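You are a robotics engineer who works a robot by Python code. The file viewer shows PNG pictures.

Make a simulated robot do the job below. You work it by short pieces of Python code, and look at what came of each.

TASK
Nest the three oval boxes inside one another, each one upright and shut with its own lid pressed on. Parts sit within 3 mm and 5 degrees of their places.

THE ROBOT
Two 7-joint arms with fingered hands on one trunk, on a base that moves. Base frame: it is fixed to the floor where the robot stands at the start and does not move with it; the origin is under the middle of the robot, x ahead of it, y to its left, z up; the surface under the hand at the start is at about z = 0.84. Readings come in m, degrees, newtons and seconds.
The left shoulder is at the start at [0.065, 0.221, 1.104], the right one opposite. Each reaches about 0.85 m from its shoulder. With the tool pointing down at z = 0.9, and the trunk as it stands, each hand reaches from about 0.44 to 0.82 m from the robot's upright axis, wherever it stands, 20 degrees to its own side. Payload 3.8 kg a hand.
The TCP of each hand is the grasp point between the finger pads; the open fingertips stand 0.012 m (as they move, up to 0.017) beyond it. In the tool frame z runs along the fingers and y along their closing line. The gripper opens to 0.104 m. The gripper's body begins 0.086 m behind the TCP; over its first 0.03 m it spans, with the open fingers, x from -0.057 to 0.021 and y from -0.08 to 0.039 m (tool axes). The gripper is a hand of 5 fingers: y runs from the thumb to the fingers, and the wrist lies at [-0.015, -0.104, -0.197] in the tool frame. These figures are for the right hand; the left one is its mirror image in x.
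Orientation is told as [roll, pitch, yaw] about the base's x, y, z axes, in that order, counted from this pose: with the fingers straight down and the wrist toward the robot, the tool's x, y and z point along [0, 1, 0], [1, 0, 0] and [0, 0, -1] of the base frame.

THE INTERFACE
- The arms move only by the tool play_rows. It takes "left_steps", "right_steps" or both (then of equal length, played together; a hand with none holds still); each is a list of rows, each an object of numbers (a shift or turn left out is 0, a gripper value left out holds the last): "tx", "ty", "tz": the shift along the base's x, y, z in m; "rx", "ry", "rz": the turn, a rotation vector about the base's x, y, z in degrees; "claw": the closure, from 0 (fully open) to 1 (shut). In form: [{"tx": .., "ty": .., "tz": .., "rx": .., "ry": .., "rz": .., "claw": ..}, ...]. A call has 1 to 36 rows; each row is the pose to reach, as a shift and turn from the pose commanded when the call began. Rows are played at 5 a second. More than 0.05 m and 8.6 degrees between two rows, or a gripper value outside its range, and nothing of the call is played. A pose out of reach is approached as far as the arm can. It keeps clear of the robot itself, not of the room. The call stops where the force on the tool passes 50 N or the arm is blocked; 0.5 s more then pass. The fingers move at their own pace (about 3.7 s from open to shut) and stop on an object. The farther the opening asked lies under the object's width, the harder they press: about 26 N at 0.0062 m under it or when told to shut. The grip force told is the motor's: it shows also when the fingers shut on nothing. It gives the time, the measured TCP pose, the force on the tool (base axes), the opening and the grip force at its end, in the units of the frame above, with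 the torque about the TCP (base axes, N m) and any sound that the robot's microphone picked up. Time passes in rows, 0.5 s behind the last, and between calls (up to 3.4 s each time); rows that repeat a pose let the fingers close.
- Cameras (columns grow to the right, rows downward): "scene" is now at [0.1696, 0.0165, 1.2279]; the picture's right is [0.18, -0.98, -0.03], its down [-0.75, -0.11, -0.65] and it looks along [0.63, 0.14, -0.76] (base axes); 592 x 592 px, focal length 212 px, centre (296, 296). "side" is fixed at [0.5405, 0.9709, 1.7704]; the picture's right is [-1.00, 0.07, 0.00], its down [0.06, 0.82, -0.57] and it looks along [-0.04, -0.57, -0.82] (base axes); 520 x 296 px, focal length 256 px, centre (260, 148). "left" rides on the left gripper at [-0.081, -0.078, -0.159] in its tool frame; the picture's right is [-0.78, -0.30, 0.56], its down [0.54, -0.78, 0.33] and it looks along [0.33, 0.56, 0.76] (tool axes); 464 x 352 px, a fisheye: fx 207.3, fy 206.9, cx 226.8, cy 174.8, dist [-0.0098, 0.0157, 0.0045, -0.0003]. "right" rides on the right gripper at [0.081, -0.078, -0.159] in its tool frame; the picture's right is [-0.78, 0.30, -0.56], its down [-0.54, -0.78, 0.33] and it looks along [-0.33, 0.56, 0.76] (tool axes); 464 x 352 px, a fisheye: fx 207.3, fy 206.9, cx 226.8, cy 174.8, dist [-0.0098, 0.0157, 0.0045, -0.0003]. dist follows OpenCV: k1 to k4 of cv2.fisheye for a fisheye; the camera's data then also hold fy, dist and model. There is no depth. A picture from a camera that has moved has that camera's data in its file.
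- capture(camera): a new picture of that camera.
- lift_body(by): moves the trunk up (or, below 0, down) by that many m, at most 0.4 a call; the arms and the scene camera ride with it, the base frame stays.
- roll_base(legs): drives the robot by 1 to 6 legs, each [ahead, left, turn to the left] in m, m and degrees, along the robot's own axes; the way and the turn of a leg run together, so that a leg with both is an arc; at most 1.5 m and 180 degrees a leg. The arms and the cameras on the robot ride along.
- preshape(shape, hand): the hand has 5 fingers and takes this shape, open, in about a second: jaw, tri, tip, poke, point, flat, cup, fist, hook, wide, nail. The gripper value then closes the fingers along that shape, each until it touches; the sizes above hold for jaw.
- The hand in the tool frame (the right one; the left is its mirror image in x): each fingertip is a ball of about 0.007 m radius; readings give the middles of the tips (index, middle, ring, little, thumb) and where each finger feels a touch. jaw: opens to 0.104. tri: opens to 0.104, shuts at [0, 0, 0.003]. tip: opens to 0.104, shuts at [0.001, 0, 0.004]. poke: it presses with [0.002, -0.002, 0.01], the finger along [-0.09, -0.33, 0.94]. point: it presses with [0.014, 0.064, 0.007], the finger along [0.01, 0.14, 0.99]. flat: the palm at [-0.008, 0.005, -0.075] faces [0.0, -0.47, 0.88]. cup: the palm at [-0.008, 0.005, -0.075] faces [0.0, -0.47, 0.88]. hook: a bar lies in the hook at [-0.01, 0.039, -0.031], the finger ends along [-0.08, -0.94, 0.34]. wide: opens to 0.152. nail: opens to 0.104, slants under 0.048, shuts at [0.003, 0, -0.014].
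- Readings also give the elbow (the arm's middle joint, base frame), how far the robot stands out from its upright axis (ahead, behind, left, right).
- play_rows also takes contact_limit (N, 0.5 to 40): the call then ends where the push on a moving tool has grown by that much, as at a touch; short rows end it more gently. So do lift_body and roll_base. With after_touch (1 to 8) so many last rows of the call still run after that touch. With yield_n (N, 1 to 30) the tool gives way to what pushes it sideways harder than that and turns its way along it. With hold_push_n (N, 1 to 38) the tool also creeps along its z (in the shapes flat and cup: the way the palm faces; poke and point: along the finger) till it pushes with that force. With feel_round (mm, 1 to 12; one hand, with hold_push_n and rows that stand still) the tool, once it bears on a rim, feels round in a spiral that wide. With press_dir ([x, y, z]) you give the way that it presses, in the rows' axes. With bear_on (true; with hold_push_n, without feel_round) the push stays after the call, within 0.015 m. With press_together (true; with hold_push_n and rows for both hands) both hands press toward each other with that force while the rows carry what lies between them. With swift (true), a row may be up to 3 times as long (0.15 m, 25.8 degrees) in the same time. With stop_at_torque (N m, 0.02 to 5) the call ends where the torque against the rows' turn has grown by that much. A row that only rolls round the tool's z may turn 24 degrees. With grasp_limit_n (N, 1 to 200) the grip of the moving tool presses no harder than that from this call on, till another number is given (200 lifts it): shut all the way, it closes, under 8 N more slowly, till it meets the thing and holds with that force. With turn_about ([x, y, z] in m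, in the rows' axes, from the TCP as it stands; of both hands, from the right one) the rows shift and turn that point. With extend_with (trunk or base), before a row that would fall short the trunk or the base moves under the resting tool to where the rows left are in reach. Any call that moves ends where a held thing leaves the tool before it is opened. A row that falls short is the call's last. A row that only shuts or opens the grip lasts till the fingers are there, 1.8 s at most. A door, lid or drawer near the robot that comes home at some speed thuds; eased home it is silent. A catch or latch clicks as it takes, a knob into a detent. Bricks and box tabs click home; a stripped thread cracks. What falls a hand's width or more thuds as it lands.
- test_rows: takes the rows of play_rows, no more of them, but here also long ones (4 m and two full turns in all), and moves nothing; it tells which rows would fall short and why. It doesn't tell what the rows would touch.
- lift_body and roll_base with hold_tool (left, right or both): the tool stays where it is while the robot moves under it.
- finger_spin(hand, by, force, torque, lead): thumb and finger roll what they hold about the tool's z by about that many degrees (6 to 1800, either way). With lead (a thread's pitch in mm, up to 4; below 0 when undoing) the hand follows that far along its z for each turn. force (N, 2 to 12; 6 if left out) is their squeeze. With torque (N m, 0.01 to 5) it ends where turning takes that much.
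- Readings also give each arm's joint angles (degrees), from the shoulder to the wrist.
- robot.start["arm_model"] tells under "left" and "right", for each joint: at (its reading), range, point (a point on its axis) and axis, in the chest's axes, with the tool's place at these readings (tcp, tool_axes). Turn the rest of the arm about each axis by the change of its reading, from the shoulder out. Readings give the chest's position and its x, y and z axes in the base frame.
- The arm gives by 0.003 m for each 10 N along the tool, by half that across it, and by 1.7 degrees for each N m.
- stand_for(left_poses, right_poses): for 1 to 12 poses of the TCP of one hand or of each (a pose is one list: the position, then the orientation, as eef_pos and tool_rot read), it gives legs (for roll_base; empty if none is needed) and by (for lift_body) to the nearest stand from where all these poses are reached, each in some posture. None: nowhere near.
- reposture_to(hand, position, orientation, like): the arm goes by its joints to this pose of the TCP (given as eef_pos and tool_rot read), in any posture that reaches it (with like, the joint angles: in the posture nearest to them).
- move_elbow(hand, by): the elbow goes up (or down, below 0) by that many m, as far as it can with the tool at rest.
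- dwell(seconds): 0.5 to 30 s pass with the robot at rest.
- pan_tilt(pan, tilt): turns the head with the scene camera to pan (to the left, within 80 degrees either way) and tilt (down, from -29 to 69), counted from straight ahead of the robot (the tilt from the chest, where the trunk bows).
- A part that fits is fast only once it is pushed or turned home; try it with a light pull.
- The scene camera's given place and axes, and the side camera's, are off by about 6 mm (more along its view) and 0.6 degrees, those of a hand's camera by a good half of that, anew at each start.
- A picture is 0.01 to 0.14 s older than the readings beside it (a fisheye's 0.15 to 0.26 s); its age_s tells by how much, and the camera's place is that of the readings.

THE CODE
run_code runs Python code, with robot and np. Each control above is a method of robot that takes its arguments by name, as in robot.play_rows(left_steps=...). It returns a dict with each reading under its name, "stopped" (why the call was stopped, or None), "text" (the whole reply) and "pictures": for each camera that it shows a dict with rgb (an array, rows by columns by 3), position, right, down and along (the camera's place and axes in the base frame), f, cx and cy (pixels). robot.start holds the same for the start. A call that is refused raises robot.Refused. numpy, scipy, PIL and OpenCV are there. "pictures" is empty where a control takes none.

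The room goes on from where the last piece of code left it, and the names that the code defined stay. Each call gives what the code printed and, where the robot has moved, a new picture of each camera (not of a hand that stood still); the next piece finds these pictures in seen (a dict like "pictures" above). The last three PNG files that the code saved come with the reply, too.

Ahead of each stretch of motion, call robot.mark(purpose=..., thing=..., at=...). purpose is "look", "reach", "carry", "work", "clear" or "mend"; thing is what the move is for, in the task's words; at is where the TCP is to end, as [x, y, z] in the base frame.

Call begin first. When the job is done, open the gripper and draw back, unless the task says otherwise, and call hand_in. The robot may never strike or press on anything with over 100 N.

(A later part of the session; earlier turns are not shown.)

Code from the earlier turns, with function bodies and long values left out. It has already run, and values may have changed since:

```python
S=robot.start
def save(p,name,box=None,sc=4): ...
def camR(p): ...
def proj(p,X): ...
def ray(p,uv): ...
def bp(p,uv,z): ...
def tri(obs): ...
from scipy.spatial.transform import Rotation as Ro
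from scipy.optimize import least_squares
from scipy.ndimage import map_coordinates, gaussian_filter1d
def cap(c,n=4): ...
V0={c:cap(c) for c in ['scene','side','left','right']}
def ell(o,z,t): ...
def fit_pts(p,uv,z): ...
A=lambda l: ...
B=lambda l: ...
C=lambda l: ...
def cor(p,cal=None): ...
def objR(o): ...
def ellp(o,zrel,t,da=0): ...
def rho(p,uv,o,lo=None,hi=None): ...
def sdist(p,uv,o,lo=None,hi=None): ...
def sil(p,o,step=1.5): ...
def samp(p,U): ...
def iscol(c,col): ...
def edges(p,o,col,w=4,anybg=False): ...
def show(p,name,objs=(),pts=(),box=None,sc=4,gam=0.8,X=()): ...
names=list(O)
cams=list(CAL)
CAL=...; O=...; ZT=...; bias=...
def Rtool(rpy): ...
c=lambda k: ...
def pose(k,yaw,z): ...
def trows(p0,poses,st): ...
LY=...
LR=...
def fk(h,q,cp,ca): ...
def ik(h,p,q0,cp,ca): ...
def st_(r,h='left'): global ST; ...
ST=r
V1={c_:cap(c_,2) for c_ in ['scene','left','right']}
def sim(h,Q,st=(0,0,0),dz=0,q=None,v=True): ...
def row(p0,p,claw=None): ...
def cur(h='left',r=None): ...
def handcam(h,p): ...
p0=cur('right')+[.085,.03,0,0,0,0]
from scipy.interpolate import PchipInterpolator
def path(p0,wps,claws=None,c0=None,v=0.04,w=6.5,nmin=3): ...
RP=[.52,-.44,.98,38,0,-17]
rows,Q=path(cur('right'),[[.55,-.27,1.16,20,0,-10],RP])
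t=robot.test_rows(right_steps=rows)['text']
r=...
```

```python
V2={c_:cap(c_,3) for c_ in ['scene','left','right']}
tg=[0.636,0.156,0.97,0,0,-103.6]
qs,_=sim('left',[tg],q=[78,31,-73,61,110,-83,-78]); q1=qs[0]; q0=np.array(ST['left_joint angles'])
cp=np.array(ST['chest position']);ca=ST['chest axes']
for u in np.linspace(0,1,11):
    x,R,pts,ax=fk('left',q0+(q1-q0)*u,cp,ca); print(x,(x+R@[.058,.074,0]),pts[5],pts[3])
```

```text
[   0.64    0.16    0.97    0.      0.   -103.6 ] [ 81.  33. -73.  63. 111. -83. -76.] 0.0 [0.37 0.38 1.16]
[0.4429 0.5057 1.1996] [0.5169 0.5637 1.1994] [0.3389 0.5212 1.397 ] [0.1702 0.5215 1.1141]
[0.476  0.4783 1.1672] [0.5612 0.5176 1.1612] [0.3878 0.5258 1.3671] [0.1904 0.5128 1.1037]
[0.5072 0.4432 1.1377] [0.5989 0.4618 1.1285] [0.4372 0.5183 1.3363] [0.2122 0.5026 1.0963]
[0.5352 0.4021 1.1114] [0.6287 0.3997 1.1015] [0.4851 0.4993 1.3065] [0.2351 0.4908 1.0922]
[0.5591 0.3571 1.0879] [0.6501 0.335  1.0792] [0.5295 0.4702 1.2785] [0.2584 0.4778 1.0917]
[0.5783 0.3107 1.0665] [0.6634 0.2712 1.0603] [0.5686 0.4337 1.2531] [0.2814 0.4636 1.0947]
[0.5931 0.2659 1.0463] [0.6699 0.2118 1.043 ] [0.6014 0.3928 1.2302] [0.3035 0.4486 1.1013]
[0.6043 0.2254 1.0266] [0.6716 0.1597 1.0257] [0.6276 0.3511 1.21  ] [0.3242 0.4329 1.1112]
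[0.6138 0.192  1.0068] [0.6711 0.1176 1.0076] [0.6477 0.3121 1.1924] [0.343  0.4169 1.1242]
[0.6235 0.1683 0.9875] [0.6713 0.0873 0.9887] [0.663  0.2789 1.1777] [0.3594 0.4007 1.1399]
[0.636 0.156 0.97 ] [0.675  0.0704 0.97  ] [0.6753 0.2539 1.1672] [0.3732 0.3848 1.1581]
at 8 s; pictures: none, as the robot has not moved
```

```python
robot.mark(purpose='reach',thing='lid of the small (yellow) box',at=[0.640,0.154,0.858])
r=robot.preshape(shape='tri',hand='left'); print(r['left_fingertips'])
r=robot.reposture_to(hand='left',position=tg[:3],orientation=tg[3:],like=[float(x) for x in q1]); st_(r); print(r['left_fingertips'])
V3={c_:cap(c_,3) for c_ in ['scene','left','side']}
show(V3['left'],'a.png',O.values(),sc=3,X=cur()[:3]+np.array(r['left_fingertips'])@Rtool(cur()[3:]).T)
```

```text
[[-0.0082, 0.0577, 0.0035], [0.0095, 0.0593, 0.0046], [0.0247, -0.007, -0.05], [0.0362, -0.0093, -0.0549], [0.0001, -0.0595, 0.0024]]
t 12.0 stopped None | pos [0.635, 0.155, 0.9689] rot [-0.1, 0.0, -103.6] F [0.9, 0.9, -0.6] T [0.01, -0.01, -0.01] w 0.1021 gf 0.1 
 q [79.0, 32.3, -70.2, 63.4, 109.1, -84.7, -75.7] elbow [0.3725, 0.3816, 1.1506] chest [0.0786, 0.0283, 1.2154]
[[-0.0082, 0.0577, 0.0035], [0.0095, 0.0593, 0.0046], [0.0247, -0.0075, -0.0551], [0.0361, -0.0085, -0.0616], [-0.0004, -0.0596, 0.0015]]
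at 12 s; pictures: scene, left, side, a.png
```

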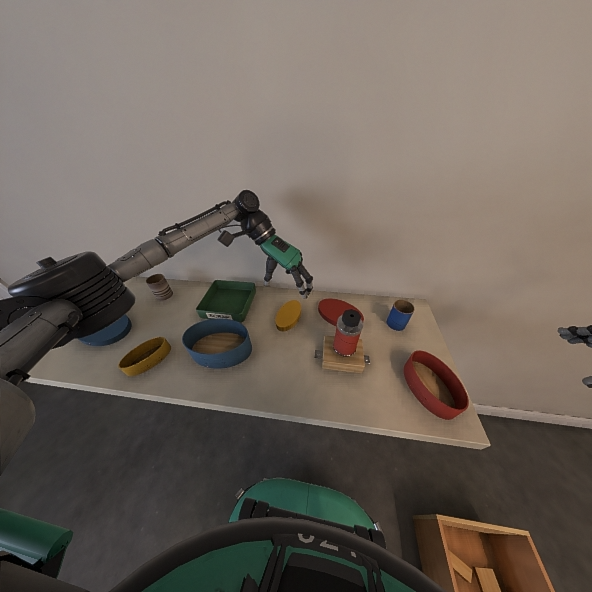

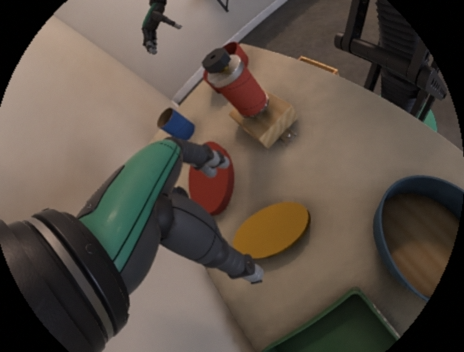

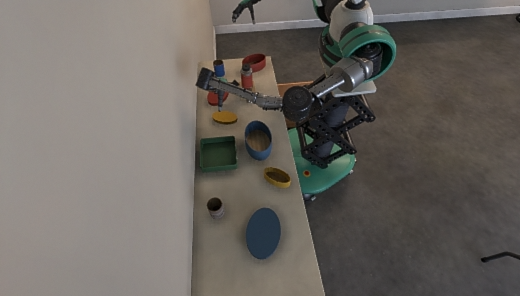

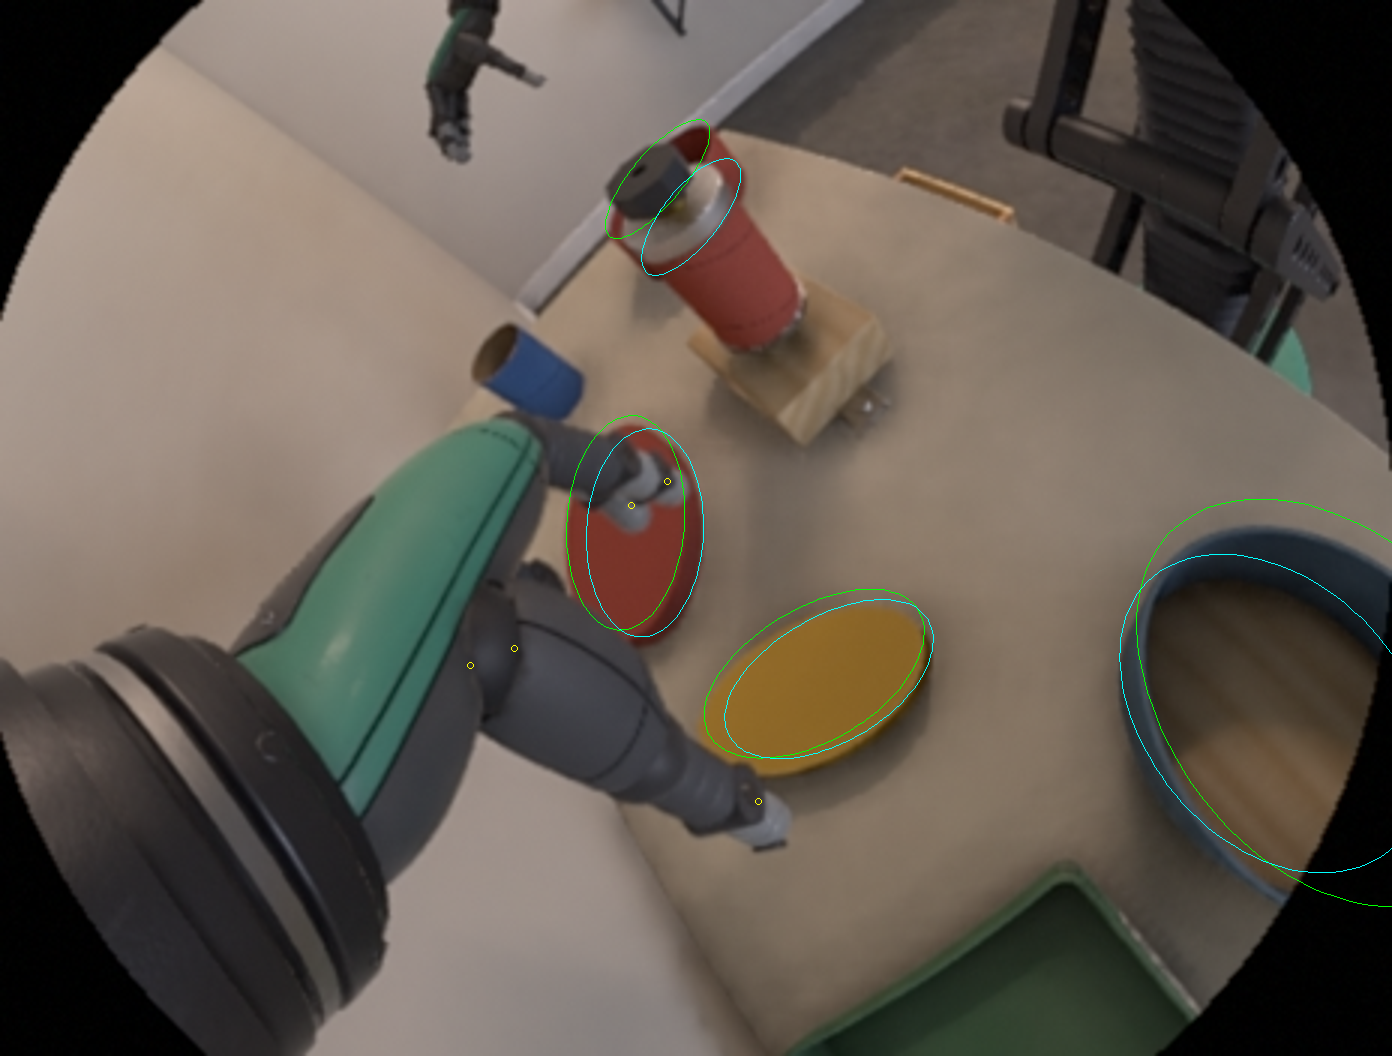

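```python
VIEWS=[(p,list(names)) for V in (V0,V1,V2,V3) for p in V.values()]
SIG={'scene':[.005,.005,.008,.008,.008,.008],'side':[.005,.005,.008,.008,.008,.008],'left':[.003,.003,.005,.005,.005,.005],'right':[.003,.003,.005,.005,.005,.005]}
PTS=[]
def BA(obs,pn=(0.0003,0.001),verbose=True):
    global CAL,ZT,bias
    ks=sorted({k for p,k,E in obs}); pics=[]
    for p,k,E in obs:
        if p['cam']!='side' and not any(p is q for q in pics): pics.append(p)
    idx=[next((i for i,q in enumerate(pics) if q is p),-1) for p,k,E in obs]; n0=29+6*len(ks)
    def unp(x):
        cal={c:x[6*i:6*i+6] for i,c in enumerate(cams)}; z=x[24]; bias=dict(zip(cams,x[25:29]))
        oo={k:np.r_[x[29+6*i:34+6*i],z,x[34+6*i]] for i,k in enumerate(ks)}; return cal,z,bias,oo,x[n0:].reshape(-1,6)
    def parts(x):
        cal,z,bias,oo,dp=unp(x)
        return [(sdist(cor(p,{p['cam']:cal[p['cam']]+(dp[i] if i>=0 else 0)}),E,oo[k])-bias[p['cam']])/0.5 for (p,k,E),i in zip(obs,idx)]
    def res(x):
        cal,z,bias,oo,dp=unp(x)
        r=parts(x)+[cal[c]/SIG[c] for c in cams]+[[(z-.84)/.005],x[25:29]/.15,(dp/np.repeat(pn,3)).ravel()]
        r+=[(proj(cor(p,cal),X)[0]-uv)/s for p,X,uv,s in PTS]
        return np.concatenate(r)
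    x0=np.concatenate([CAL[c] for c in cams]+[[ZT],np.zeros(4)]+[np.r_[O[k][:5],O[k][6]] for k in ks]+[np.zeros(6*len(pics))])
    r=least_squares(res,x0,loss='soft_l1',x_scale='jac',max_nfev=12); CAL,ZT,bias,oo,dp=unp(r.x); O.update(oo)
    if verbose:
        for c in cams: print(c,CAL[c][:3],np.degrees(CAL[c][3:]),round(bias[c],2))
        for k in ks: print(k,O[k])
        for p,d in zip(pics,dp): print(p['cam'],(d[:3]*1000).round(1),np.degrees(d[3:]).round(2))
        print([(p['cam'],k,len(E),float((np.std(e)*.5).round(2))) for (p,k,E),e in zip(obs,parts(r.x))])
from scipy.ndimage import spline_filter
def samp(p,U):
    if '_sp' not in p: p['_sp']=[spline_filter(np.asarray(p['rgb'],float)[...,k],mode='mirror') for k in range(3)]
    return np.stack([map_coordinates(s,[U[...,1]-.5,U[...,0]-.5],order=3,mode='mirror',prefilter=False) for s in p['_sp']],-1)
def iscol(c,col):
    R,G,Bc=c[...,0],c[...,1],c[...,2]; s=R+G+Bc+1e-6
    if col=='b': return ((Bc-R)/s>0.06)&(Bc>G*1.0)
    if col=='r': return ((R-G)/s>0.2)&((G-Bc)/s<0.1)
    if col=='y': return ((G-Bc)/s>0.15)&(R>G*1.15)
    if col=='t': return ((R-G)/s<0.1)&((R-G)/s>0.0)&((G-Bc)/s<0.12)&((G-Bc)/s>-0.01)&(s>130)
def getobs(w):
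    ob=[(p,k,edges(p,O[k],k[0],w)) for p,ks in VIEWS for k in ks if np.all(np.abs(proj(cor(p),[*O[k][:2],.86])[0]-[p['cx'],p['cy']])<[p['cx'],p['cy']])]
    return [o for o in ob if len(o[2])>15]
import time; t0=time.time()
BA(getobs(9),verbose=False); obs=getobs(2.5); BA(obs); print(time.time()-t0)
show(V3['left'],'a.png',O.values(),[E for p,k,E in obs if p is V3['left']],box=(164,100,464,320),sc=5,X=cur()[:3]+np.array(ST['left_fingertips'])@Rtool(cur()[3:]).T)
show(V2['right'],'b.png',O.values(),[E for p,k,E in obs if p is V2['right']],box=(0,140,180,320),sc=6)
```

```text
scene [-0.0006 -0.0015  0.0035] [-0.0159 -0.1529 -0.1557] -0.07
side [-0.0062 -0.0044  0.0024] [ 0.357  -0.4986  0.0445] -0.08
left [0.0017 0.0002 0.0012] [-0.0075  0.3041  0.3166] -0.14
right [-0.0008  0.0002  0.0093] [ 0.0427 -0.0004  0.0045] -0.11
bbox [  0.496    0.3146 -83.4967   0.0841   0.0567   0.839    0.0658]
blid [ 0.5072  0.7028 76.5254  0.0884  0.0605  0.839   0.02  ]
rbox [ 0.4802 -0.2158 25.6329  0.0707  0.0431  0.839   0.0509]
rlid [ 0.6759 -0.0029 64.0281  0.0744  0.0468  0.839   0.02  ]
ybox [  0.4343   0.4919 -30.8299   0.0556   0.029    0.839    0.0379]
ylid [  0.6427   0.1549 -13.949    0.06     0.033    0.839    0.021 ]
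scene [ 0.1 -0.1  0.4] [-0.01 -0.01 -0.  ]
left [0.1 0.2 0.3] [ 0.04 -0.04 -0.07]
right [-0.2 -0.   0.3] [ 0.05 -0.01  0.03]
scene [ 0.   0.  -0.2] [-0. -0. -0.]
left [-0.   0.4 -0.5] [ 0.06 -0.1  -0.02]
right [ 0.4 -0.  -1.8] [-0.04 -0.02  0.03]
scene [-0.   0.  -0.1] [ 0.01 -0.   -0.  ]
left [ 0.1 -1.3  0.3] [-0.05  0.05  0.01]
right [-0.1  0.1  0.1] [-0.    0.03 -0.09]
scene [-0.1  0.   0. ] [0.01 0.01 0.01]
left [-0.2 -0.1 -0.1] [-0.04  0.1   0.52]
[('scene', 'bbox', 91, 0.28), ('scene', 'ybox', 97, 0.35), ('scene', 'blid', 93, 0.17), ('scene', 'ylid', 62, 0.25), ('scene', 'rbox', 141, 0.13), ('scene', 'rlid', 46, 0.15), ('side', 'bbox', 58, 0.16), ('side', 'ybox', 49, 0.44), ('side', 'blid', 91, 0.13), ('side', 'ylid', 42, 0.34), ('side', 'rbox', 36, 0.17), ('side', 'rlid', 45, 0.12), ('left', 'bbox', 138, 0.41), ('left', 'ybox', 93, 0.42), ('left', 'blid', 28, 0.14), ('left', 'ylid', 66, 0.28), ('left', 'rlid', 80, 0.08), ('right', 'bbox', 74, 0.28), ('right', 'ylid', 79, 0.19), ('right', 'rbox', 42, 0.19), ('right', 'rlid', 98, 0.12), ('scene', 'bbox', 90, 0.26), ('scene', 'ybox', 78, 0.4), ('scene', 'blid', 86, 0.19), ('scene', 'ylid', 52, 0.24), ('scene', 'rbox', 110, 0.15), ('scene', 'rlid', 46, 0.29), ('left', 'bbox', 104, 0.25), ('left', 'ybox', 76, 0.49), ('left', 'blid', 42, 0.17), ('left', 'ylid', 61, 0.34), ('left', 'rlid', 73, 0.1), ('right', 'bbox', 76, 0.31), ('right', 'ylid', 68, 0.31), ('right', 'rbox', 57, 0.12), ('right', 'rlid', 85, 0.13), ('scene', 'bbox', 113, 0.37), ('scene', 'ybox', 91, 0.38), ('scene', 'blid', 101, 0.19), ('scene', 'ylid', 59, 0.25), ('scene', 'rbox', 133, 0.12), ('scene', 'rlid', 58, 0.13), ('left', 'bbox', 110, 0.24), ('left', 'ybox', 79, 0.69), ('left', 'blid', 48, 0.13), ('left', 'ylid', 67, 0.35), ('left', 'rlid', 76, 0.1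), ('right', 'ylid', 48, 0.14), ('right', 'rbox', 157, 0.2), ('right', 'rlid', 76, 0.17), ('scene', 'bbox', 108, 0.33), ('scene', 'ybox', 91, 0.35), ('scene', 'blid', 52, 0.22), ('scene', 'ylid', 59, 0.28), ('scene', 'rbox', 132, 0.14), ('scene', 'rlid', 58, 0.12), ('left', 'ylid', 87, 0.49), ('left', 'rbox', 42, 0.23), ('left', 'rlid', 86, 0.27), ('side', 'bbox', 60, 0.23), ('side', 'ybox', 49, 0.41), ('side', 'blid', 91, 0.17), ('side', 'ylid', 42, 0.34), ('side', 'rbox', 36, 0.19), ('side', 'rlid', 23, 0.64)]
26.721192598342896
at 12 s; pictures: a.png, b.png
```

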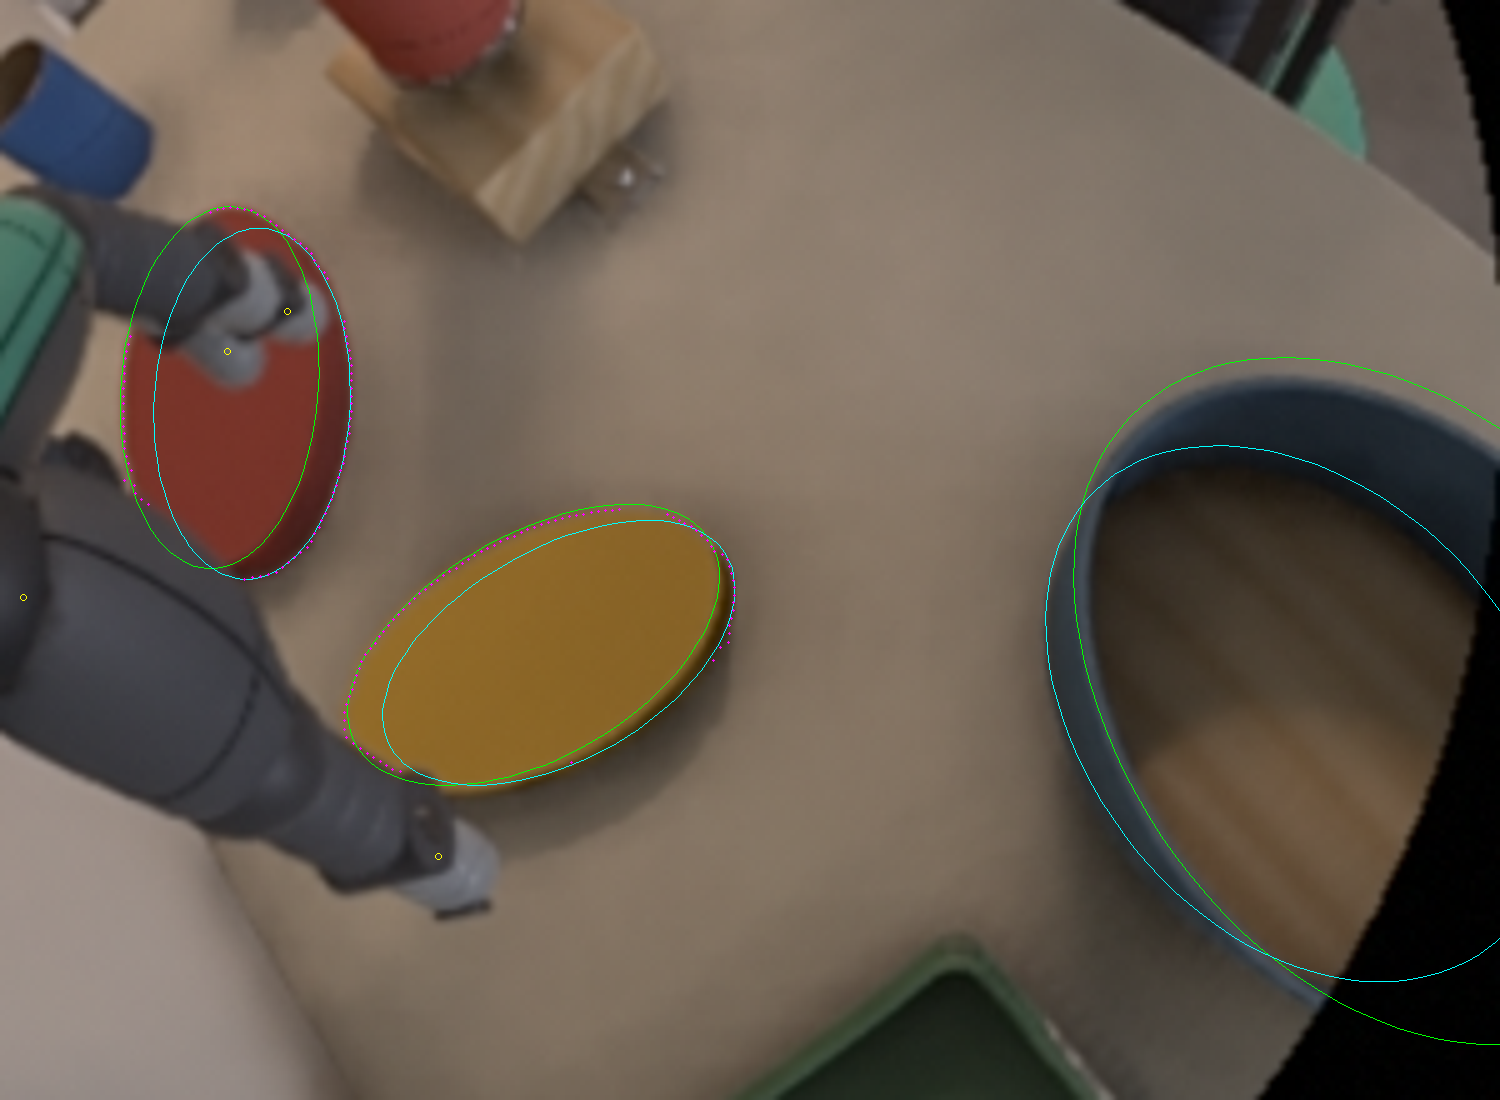

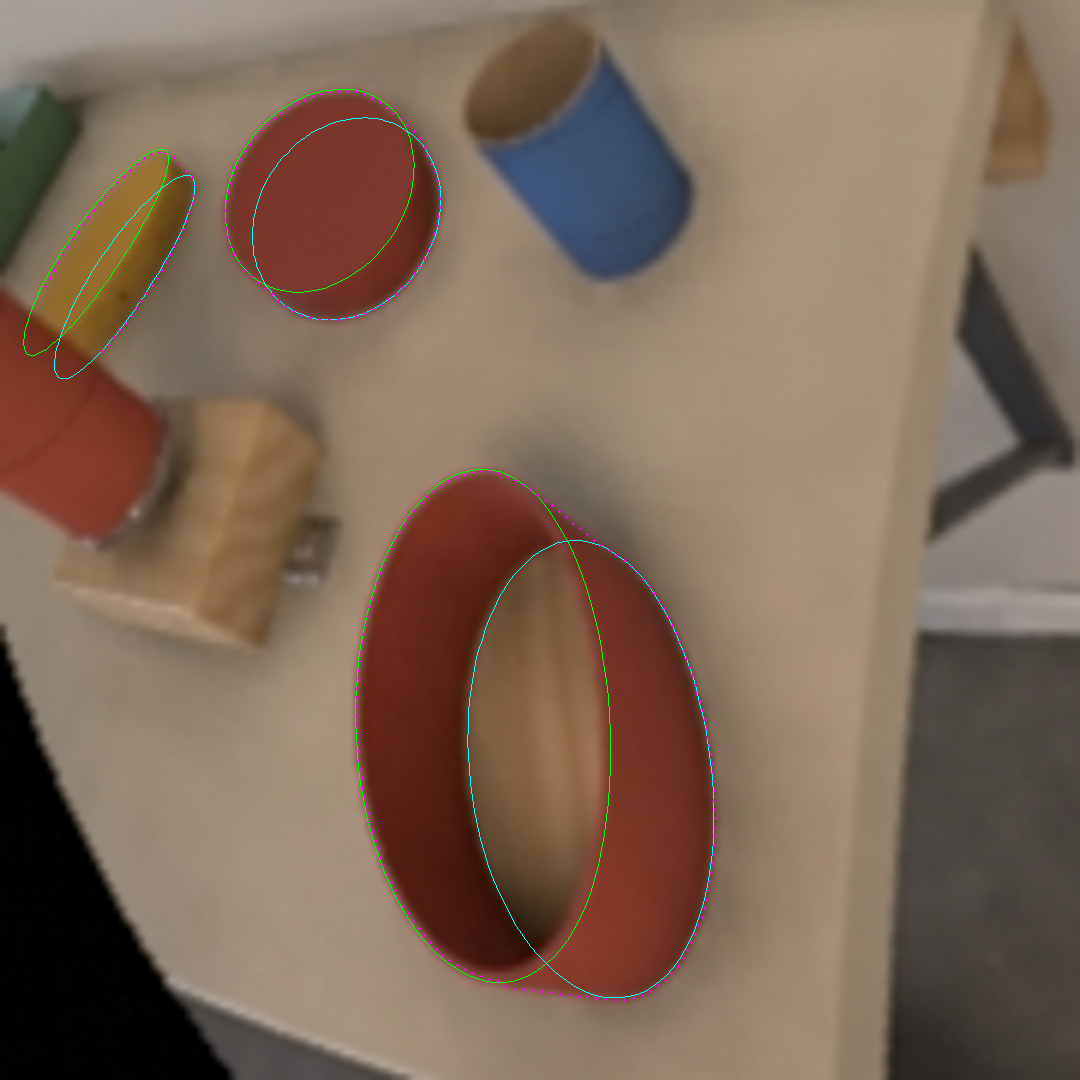

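```python
def rob(r,s=1.): return np.sign(r)*np.sqrt(2*s*s*(np.sqrt(1+(r/s)**2)-1))
def local(p,o,col,w=8,anybg=False,keep=None):
    o=o.copy(); o0=o.copy(); E=np.zeros((0,2))
    for ww in (w,3,1.8):
        E=edges(p,o,col,ww,anybg)
        if keep is not None and len(E): E=E[keep(E)]
        if len(E)<12: return np.zeros((0,2)),o
        def mk(x): q=o0.copy(); q[[0,1,2,5]]+=x; return q
        r=least_squares(lambda x:np.r_[rob(sdist(cor(p),E,mk(x))/.5),x/[.004,.004,2,.004]],(o-o0)[[0,1,2,5]],x_scale=[.001,.001,1,.001]); o=mk(r.x)
    return E[np.abs(sdist(cor(p),E,o))<1.3],o
def inview(p,o): return np.all(np.abs(proj(cor(p),[*o[:2],.86])[0]-[p['cx'],p['cy']])<[p['cx']+10,p['cy']])
def getobs(views,w=8):
    ob=[(p,k,local(p,O[k],k[0],w)[0]) for p,ks in views for k in ks if inview(p,O[k])]
    return [o for o in ob if len(o[2])>25]
def BA(obs,pn=(0.0004,0.0015),verbose=True):
    global CAL,ZT,bias,DP
    ks=sorted({k for p,k,E in obs}); pics=[]
    for p,k,E in obs:
        if p['cam']!='side' and not any(p is q for q in pics): pics.append(p)
    idx=[next((i for i,q in enumerate(pics) if q is p),-1) for p,k,E in obs]; n0=29+6*len(ks)
    def unp(x):
        cal={c:x[6*i:6*i+6] for i,c in enumerate(cams)}; z=x[24]; bias=dict(zip(cams,x[25:29]))
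        oo={k:np.r_[x[29+6*i:34+6*i],z,x[34+6*i]] for i,k in enumerate(ks)}; return cal,z,bias,oo,x[n0:].reshape(-1,6)
    def parts(x):
        cal,z,bias,oo,dp=unp(x)
        return [(sdist(cor(p,{p['cam']:cal[p['cam']]+(dp[i] if i>=0 else 0)}),E,oo[k])-bias[p['cam']]) for (p,k,E),i in zip(obs,idx)]
    def res(x):
        cal,z,bias,oo,dp=unp(x)
        r=[rob(e/{'r':.25,'b':.35,'y':.5}[ob[1][0]])*np.sqrt(12/len(e)) for e,ob in zip(parts(x),obs)]+[cal[c]/SIG[c] for c in cams]+[[(z-.84)/.005],x[25:29]/.15,(dp/np.repeat(pn,3)).ravel()]
        r+=[(proj(cor(p,cal),X)[0]-uv)/s for p,X,uv,s in PTS]
        return np.concatenate(r)
    x0=np.concatenate([CAL[c] for c in cams]+[[ZT],np.zeros(4)]+[np.r_[O[k][:5],O[k][6]] for k in ks]+[np.zeros(6*len(pics))])
    r=least_squares(res,x0,x_scale='jac',max_nfev=8); CAL,ZT,bias,oo,dp=unp(r.x); O.update(oo)
    sd_=np.sqrt(np.diag(np.linalg.inv(r.jac.T@r.jac)))
    if verbose:
        print('cost',r.cost,'sd left',sd_[12:15],np.degrees(sd_[15:18]),'z',sd_[24])
        for c in cams: print(c,CAL[c][:3],np.degrees(CAL[c][3:]),round(bias[c],2))
        for k in ks: print(k,O[k])
        for p,d in zip(pics,dp): print(p['cam'],(d[:3]*1000).round(1),np.degrees(d[3:]).round(2),[(k,len(E),float(np.sqrt(np.mean(e**2)).round(2))) for (q,k,E),e in zip(obs,parts(r.x)) if q is p])
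obs=getobs(VIEWS); BA(obs)
show(V3['left'],'a.png',O.values(),[E for p,k,E in obs if p is V3['left']],box=(164,100,464,320),sc=5,X=cur()[:3]+np.array(ST['left_fingertips'])@Rtool(cur()[3:]).T)
show(V0['scene'],'b.png',O.values(),[E for p,k,E in obs if p is V0['scene']],box=(85,240,255,320),sc=9)
```

```text
cost 149.2644681981549 sd left [0.0013 0.0009 0.0013] [0.1029 0.1004 0.0972] z 0.0014156985190015023
scene [ 0.0006 -0.0018  0.0029] [-0.0725 -0.1324 -0.2396] 0.01
side [-0.0018 -0.0029  0.0027] [ 0.2822 -0.2225 -0.2022] -0.08
left [-0.0008 -0.0019  0.0002] [0.1014 0.1557 0.328 ] -0.06
right [-0.      0.0003  0.0082] [ 0.0295 -0.0816 -0.1206] -0.05
bbox [  0.4971   0.3146 -83.363    0.0843   0.0566   0.8398   0.065 ]
blid [ 0.5085  0.7033 76.6035  0.088   0.0602  0.8398  0.0203]
rbox [ 0.4802 -0.2165 25.499   0.0706  0.0432  0.8398  0.0502]
rlid [ 0.6766 -0.004  63.7791  0.0743  0.0467  0.8398  0.0198]
ybox [  0.4356   0.4923 -31.1434   0.0559   0.0291   0.8398   0.0371]
ylid [  0.6435   0.154  -13.8772   0.06     0.0329   0.8398   0.0207]
scene [-0.  -0.   0.4] [-0.01 -0.    0.  ] [('bbox', 91, 0.25), ('ybox', 96, 0.36), ('blid', 93, 0.14), ('ylid', 61, 0.21), ('rbox', 141, 0.15), ('rlid', 46, 0.16)]
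left [0.2 0.2 0.2] [ 0.05 -0.05 -0.16] [('bbox', 135, 0.42), ('ybox', 91, 0.41), ('blid', 27, 0.14), ('ylid', 65, 0.24), ('rlid', 80, 0.09)]
right [-0.1  0.1  0.3] [ 0.04 -0.02  0.03] [('bbox', 73, 0.32), ('ylid', 79, 0.25), ('rbox', 41, 0.18), ('rlid', 97, 0.13)]
scene [ 0.   0.  -0.2] [ 0. -0. -0.] [('bbox', 90, 0.27), ('ybox', 76, 0.27), ('blid', 86, 0.17), ('ylid', 52, 0.3), ('rbox', 110, 0.15), ('rlid', 45, 0.12)]
left [ 0.   0.3 -0.3] [ 0.04 -0.09 -0.11] [('bbox', 103, 0.26), ('ybox', 72, 0.3), ('blid', 42, 0.17), ('ylid', 59, 0.29), ('rlid', 73, 0.12)]
right [ 0.2 -0.1 -0.4] [-0.01 -0.01  0.02] [('bbox', 76, 0.44), ('ylid', 67, 0.3), ('rbox', 58, 0.21), ('rlid', 84, 0.15)]
scene [-0.  -0.  -0.2] [ 0.   -0.01 -0.01] [('bbox', 109, 0.25), ('ybox', 89, 0.29), ('blid', 100, 0.16), ('ylid', 59, 0.25), ('rbox', 133, 0.11), ('rlid', 58, 0.13)]
left [ 0.  -0.4  0.4] [-0.15  0.08 -0.06] [('bbox', 111, 0.32), ('ybox', 70, 0.39), ('blid', 46, 0.14), ('ylid', 66, 0.3), ('rlid', 76, 0.1)]
right [-0.1 -0.   0.1] [-0.03  0.03 -0.06] [('ylid', 49, 0.16), ('rbox', 157, 0.24), ('rlid', 76, 0.16)]
scene [-0.   0.  -0.1] [-0.  0.  0.] [('bbox', 106, 0.24), ('ybox', 90, 0.27), ('blid', 51, 0.16), ('ylid', 59, 0.32), ('rbox', 132, 0.13), ('rlid', 58, 0.12)]
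left [-0.3 -0.2 -0.3] [0.07 0.08 0.36] [('bbox', 70, 0.3), ('ylid', 98, 0.55), ('rbox', 44, 0.23), ('rlid', 87, 0.22)]
at 12 s; pictures: a.png, b.png
```

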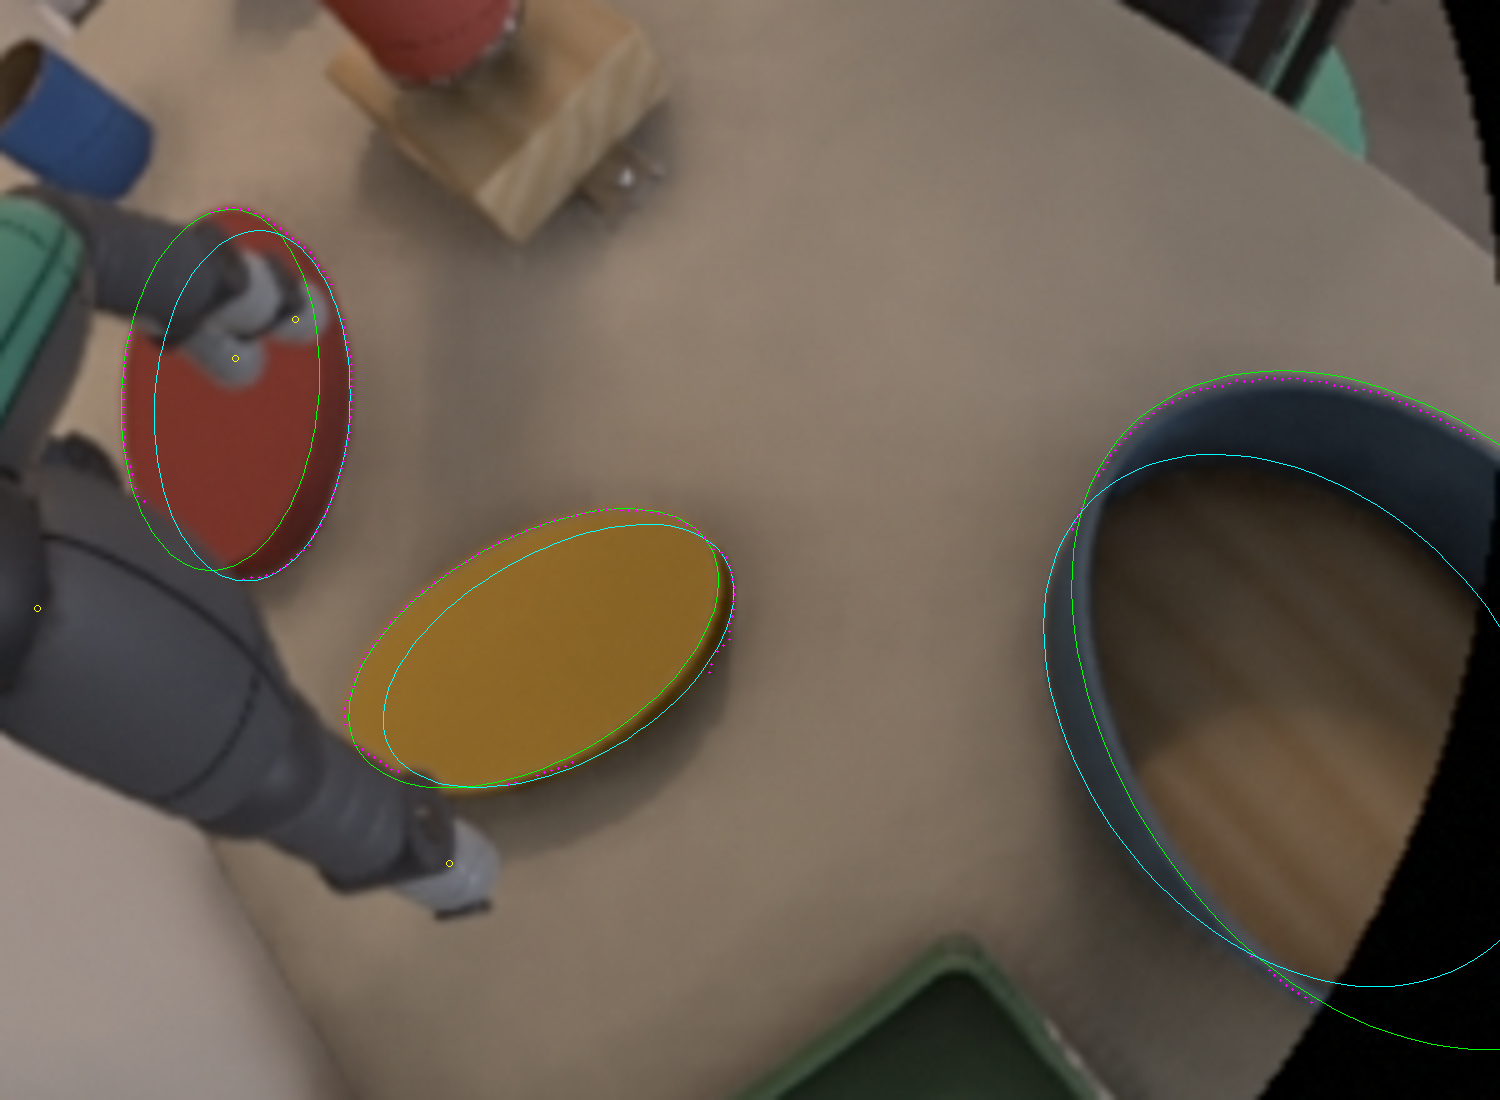

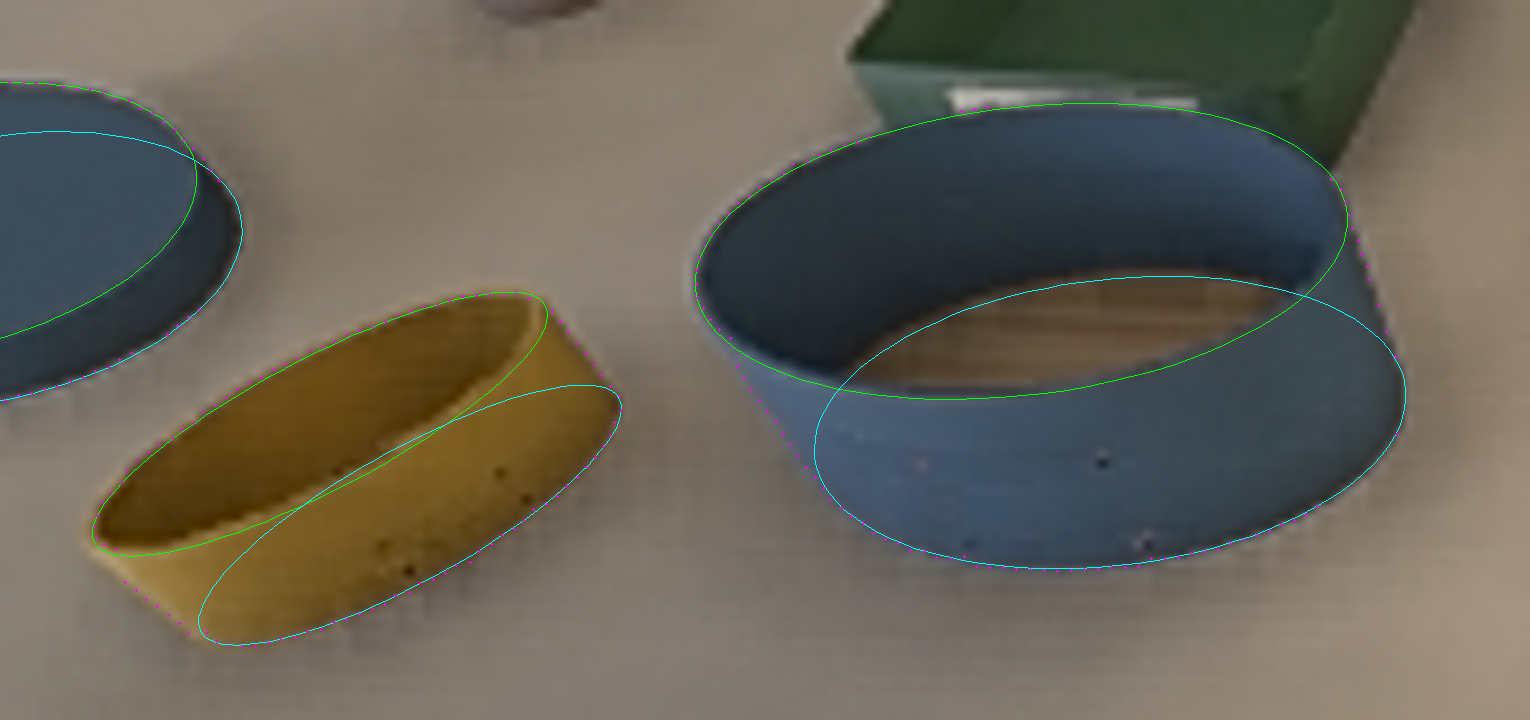

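```python
def edges(p,o,col,w=4,anybg=False):
    pc=cor(p); q,n=sil(pc,o); s=np.arange(-w-4,w+4.01,.125)
    U=q[:,None]+n[:,None]*s[None,:,None]; c=samp(p,U); out=[]; H,W=p['rgb'].shape[:2]; m_=20 if p['cam'] in('left','right') else 14
    for i in range(len(q)):
        if U[i].min()<2 or U[i,:,0].max()>W-2 or U[i,:,1].max()>H-2: continue
        m=iscol(c[i],col); k=np.where(m[:-1]&~m[1:])[0]; k=k[np.abs(s[k])<=w]
        if not len(k): continue
        j=k[np.argmin(np.abs(s[k]))]; ok=True
        for it in range(2):
            ci=c[i,max(j-m_,0)]; co=c[i,min(j+m_,len(s)-1)]
            if not iscol(ci,col) or iscol(co,col) or (not anybg and not iscol(co,'t')): ok=False;break
            u=ci/np.linalg.norm(ci); dv=co-(co@u)*u
            if np.linalg.norm(dv)<12: ok=False;break
            f=c[i]@dv/(dv@dv); jj=np.where((f[:-1]<.5)&(f[1:]>=.5))[0]; jj=jj[np.abs(jj-j)<14]
            if not len(jj): ok=False;break
            j=jj[np.argmin(np.abs(jj-j))]
        if ok: out.append(q[i]+n[i]*(s[j]+.125*(.5-f[j])/(f[j+1]-f[j])))
    return np.array(out).reshape(-1,2)
FT=cur()[:3]+np.array(ST['left_fingertips'])@Rtool(cur()[3:]).T
PTS=[(V3['left'],FT[i],np.array(uv)/5+[164,100],2.) for i,uv in ((0,(297,312)),(1,(233,358)),(4,(460,868)))]
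obs=getobs(VIEWS,4); BA(obs)
show(V3['left'],'a.png',O.values(),[E for p,k,E in obs if p is V3['left']],box=(164,100,464,320),sc=5,X=FT)
show(V0['scene'],'b.png',O.values(),[E for p,k,E in obs if p is V0['scene']],box=(85,240,255,320),sc=9)
```

```text
cost 110.25681771931542 sd left [0.0009 0.0007 0.0011] [0.0992 0.0968 0.0892] z 0.0011993865425233559
scene [ 0.0011 -0.0023  0.0032] [-0.0497 -0.1004 -0.3001] -0.03
side [-0.0026 -0.0023  0.0017] [ 0.2828 -0.2285 -0.2781] -0.13
left [-0.0007 -0.0013  0.001 ] [-0.0264  0.1833  0.307 ] -0.05
right [-0.0008  0.0004  0.0075] [ 0.0078 -0.1873 -0.1631] -0.06
bbox [  0.498    0.3151 -84.0105   0.0848   0.057    0.8402   0.0638]
blid [ 0.5093  0.7041 76.586   0.0882  0.0605  0.8402  0.02  ]
rbox [ 0.4801 -0.2163 25.4728  0.0706  0.0432  0.8402  0.0502]
rlid [ 0.6768 -0.0041 63.8198  0.0743  0.0468  0.8402  0.0194]
ybox [  0.4366   0.4924 -31.1413   0.0556   0.0296   0.8402   0.0369]
ylid [  0.6447   0.1539 -13.5744   0.0606   0.034    0.8402   0.0187]
scene [-0.  -0.   0.4] [-0.01  0.01  0.01] [('bbox', 105, 0.18), ('ybox', 98, 0.22), ('blid', 105, 0.1), ('ylid', 62, 0.2), ('rbox', 140, 0.13), ('rlid', 45, 0.11)]
left [0.2 0.2 0.2] [ 0.05 -0.06 -0.14] [('bbox', 136, 0.25), ('ybox', 92, 0.26), ('blid', 37, 0.13), ('ylid', 66, 0.18), ('rlid', 79, 0.08)]
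right [-0.1  0.1  0.4] [ 0.04 -0.02  0.02] [('bbox', 87, 0.19), ('ylid', 79, 0.28), ('rbox', 47, 0.17), ('rlid', 97, 0.11)]
scene [ 0.   0.  -0.2] [ 0.  0. -0.] [('bbox', 97, 0.21), ('ybox', 77, 0.21), ('blid', 89, 0.1), ('ylid', 52, 0.21), ('rbox', 110, 0.13), ('rlid', 45, 0.1)]
left [-0.   0.3 -0.3] [ 0.05 -0.1  -0.1 ] [('bbox', 102, 0.18), ('ybox', 74, 0.25), ('blid', 52, 0.14), ('ylid', 60, 0.23), ('rlid', 72, 0.11)]
right [ 0.2 -0.1 -0.5] [-0.01 -0.    0.  ] [('bbox', 85, 0.21), ('ylid', 68, 0.3), ('rbox', 61, 0.22), ('rlid', 84, 0.13)]
scene [ 0.  -0.  -0.2] [ 0.   -0.01 -0.01] [('bbox', 114, 0.17), ('ybox', 90, 0.21), ('blid', 101, 0.13), ('ylid', 59, 0.21), ('rbox', 133, 0.1), ('rlid', 58, 0.11)]
left [ 0.  -0.4  0.3] [-0.17  0.06 -0.06] [('bbox', 106, 0.21), ('ybox', 72, 0.36), ('blid', 52, 0.12), ('ylid', 67, 0.17), ('rlid', 76, 0.09)]
right [-0.1 -0.   0.2] [-0.03  0.01 -0.03] [('ylid', 48, 0.11), ('rbox', 157, 0.19), ('rlid', 76, 0.13)]
scene [-0.  0. -0.] [-0.   -0.   -0.01] [('bbox', 112, 0.21), ('ybox', 90, 0.16), ('blid', 52, 0.12), ('ylid', 59, 0.22), ('rbox', 132, 0.11), ('rlid', 58, 0.11)]
left [-0.2 -0.2 -0.3] [0.07 0.1  0.34] [('bbox', 73, 0.13), ('ylid', 103, 0.36), ('rbox', 37, 0.26), ('rlid', 83, 0.28)]
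at 12 s; pictures: a.png, b.png
```

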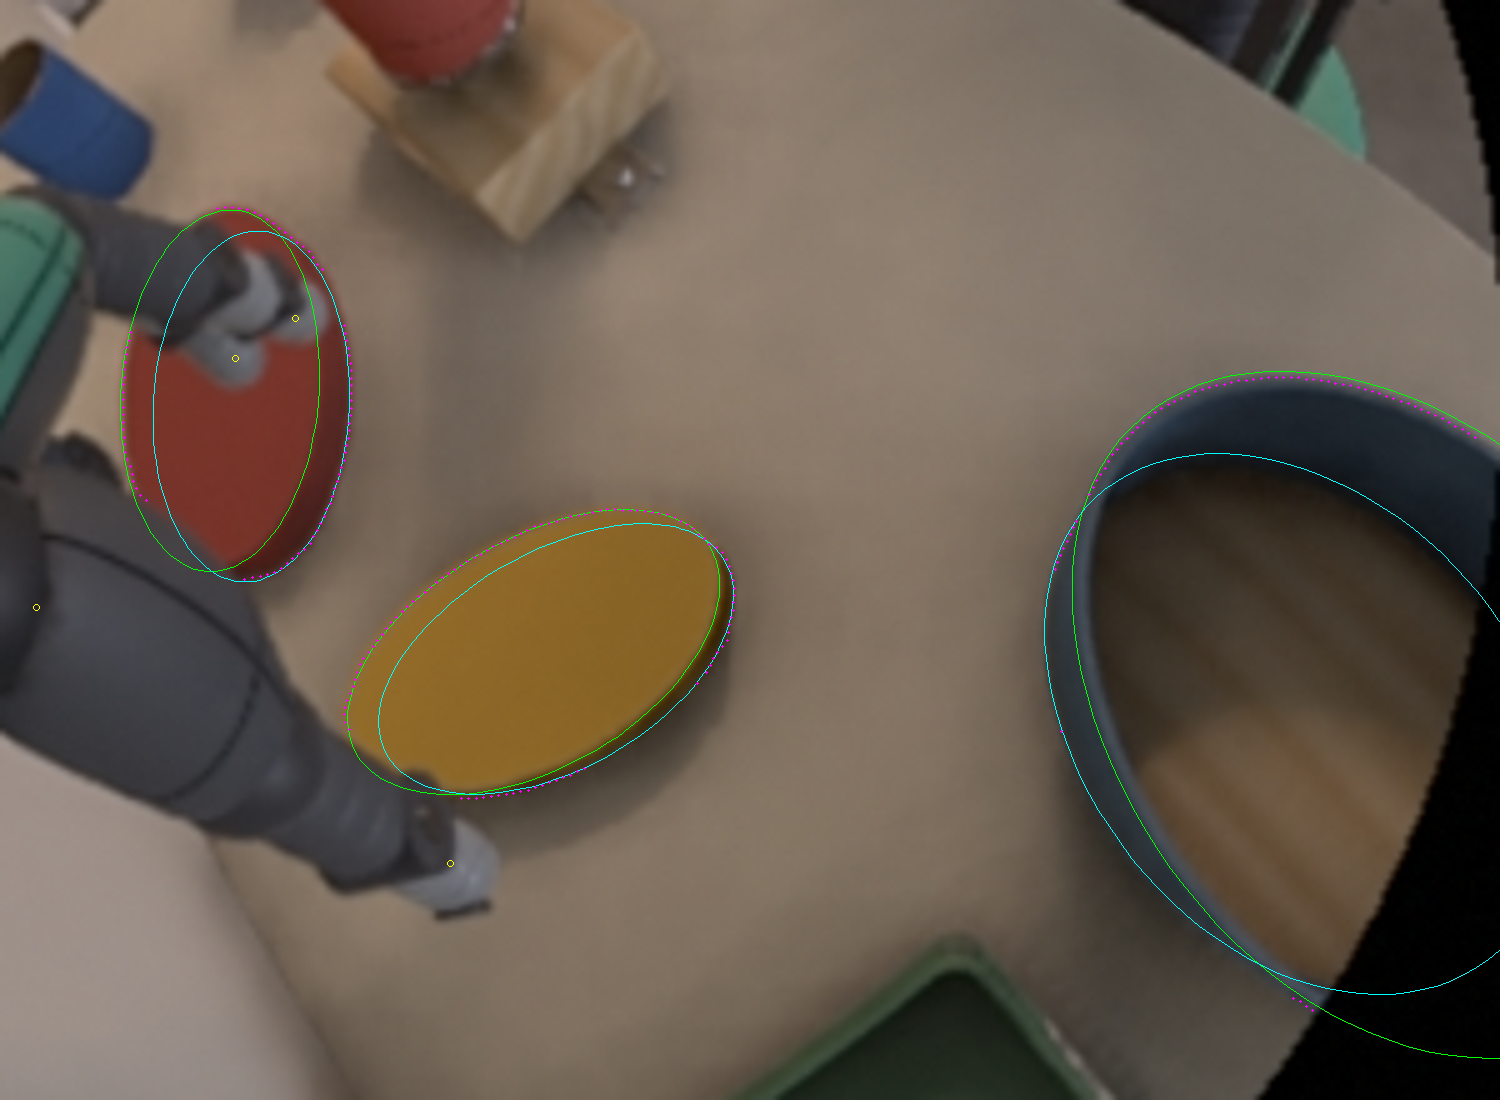

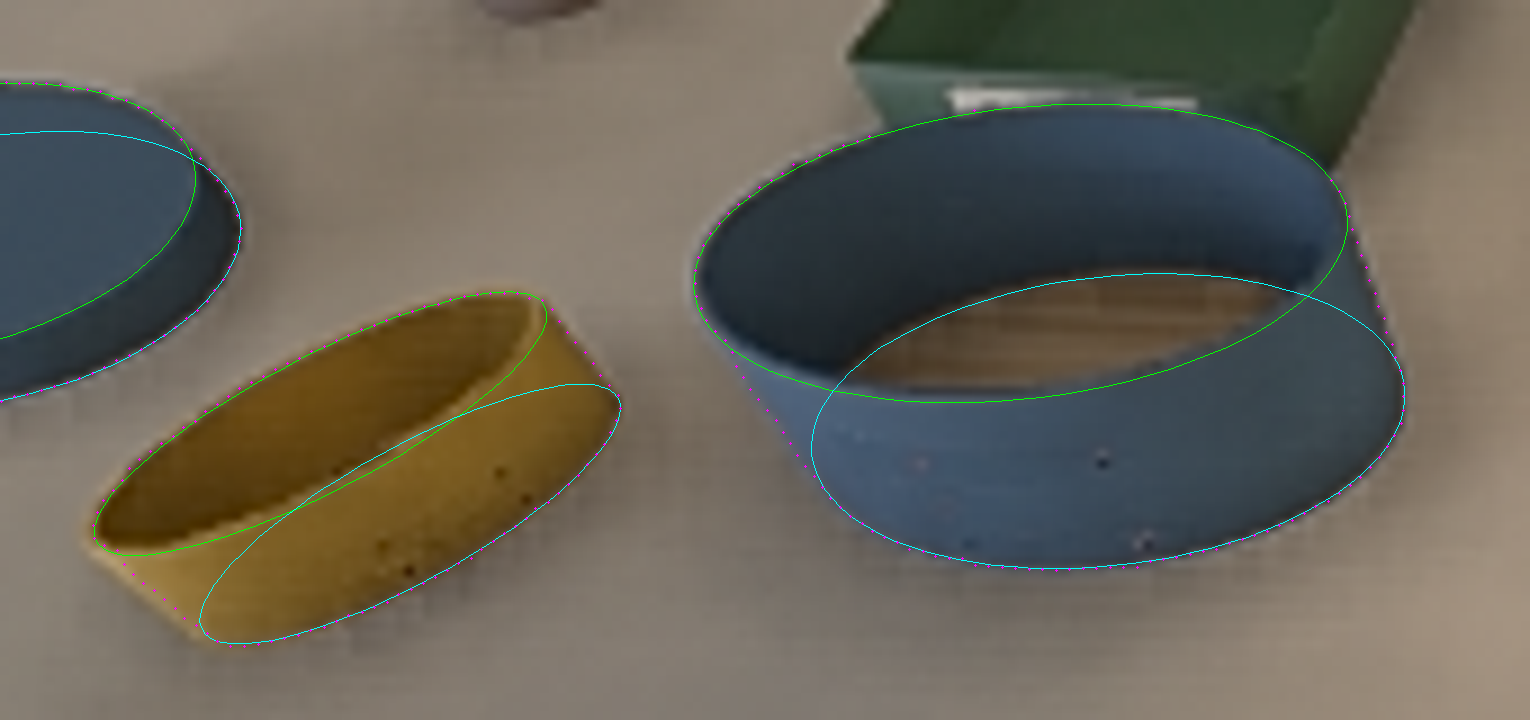

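```python
CMD=np.array(tg,float)
def play(rows,**kw):
    global CMD
    r=robot.play_rows(left_steps=rows,**kw); st_(r); l=rows[-1]
    CMD=np.r_[CMD[:3]+[l.get(k,0) for k in('tx','ty','tz')],(Ro.from_rotvec([l.get(k,0) for k in('rx','ry','rz')],degrees=True)*Ro.from_euler('xyz',CMD[3:],degrees=True)).as_euler('xyz',degrees=True)]
    print(' cmd',CMD,'tips',[r['left_fingertips'][i] for i in(0,1,4)]); print({k:v for k,v in r.items() if k not in S}); return r
rows,Q=path(cur(),[[0.6445,0.1542,0.90,0,0,-103.7],[0.6447,0.1542,0.8595,0,0,-103.7]],claws=[.16,.18],c0=0,v=0.02)
r=play(rows)
V4={c_:cap(c_,3) for c_ in ['left']}
FT=cur()[:3]+np.array(ST['left_fingertips'])@Rtool(cur()[3:]).T
E,o=local(V4['left'],O['ylid'],'y',4); print(o,FT)
show(V4['left'],'a.png',O.values(),[E],box=(130,100,400,320),sc=5,X=FT)
```

```text
t 13.9 stopped None | pos [0.6454, 0.1545, 0.8609] rot [-0.1, 0.0, -103.5] F [-0.7, 0.3, 0.0] T [0.02, -0.04, -0.02] w 0.0836 gf 0.1 
 q [71.5, 25.6, -72.8, 50.0, 107.2, -78.2, -87.4] elbow [0.375, 0.3523, 1.115] chest [0.0784, 0.0285, 1.2157]
 cmd [   0.6457    0.1552    0.8606    0.1       0.     -103.7   ] tips [[-0.009, 0.0504, 0.004], [0.0087, 0.0503, 0.0044], [0.0002, -0.0515, 0.003]]
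{"left joints allow a turn about the tool's z of": [20.0, -220.0]}
[  0.6431   0.1568 -13.4303   0.0606   0.034    0.8421   0.0187] [[0.6249 0.1076 0.8569]
 [0.6421 0.1036 0.8565]
 [0.6718 0.1558 0.9159]
 [0.6824 0.1534 0.9229]
 [0.6576 0.2045 0.8579]]
at 14 s; pictures: scene, left, side, a.png
```

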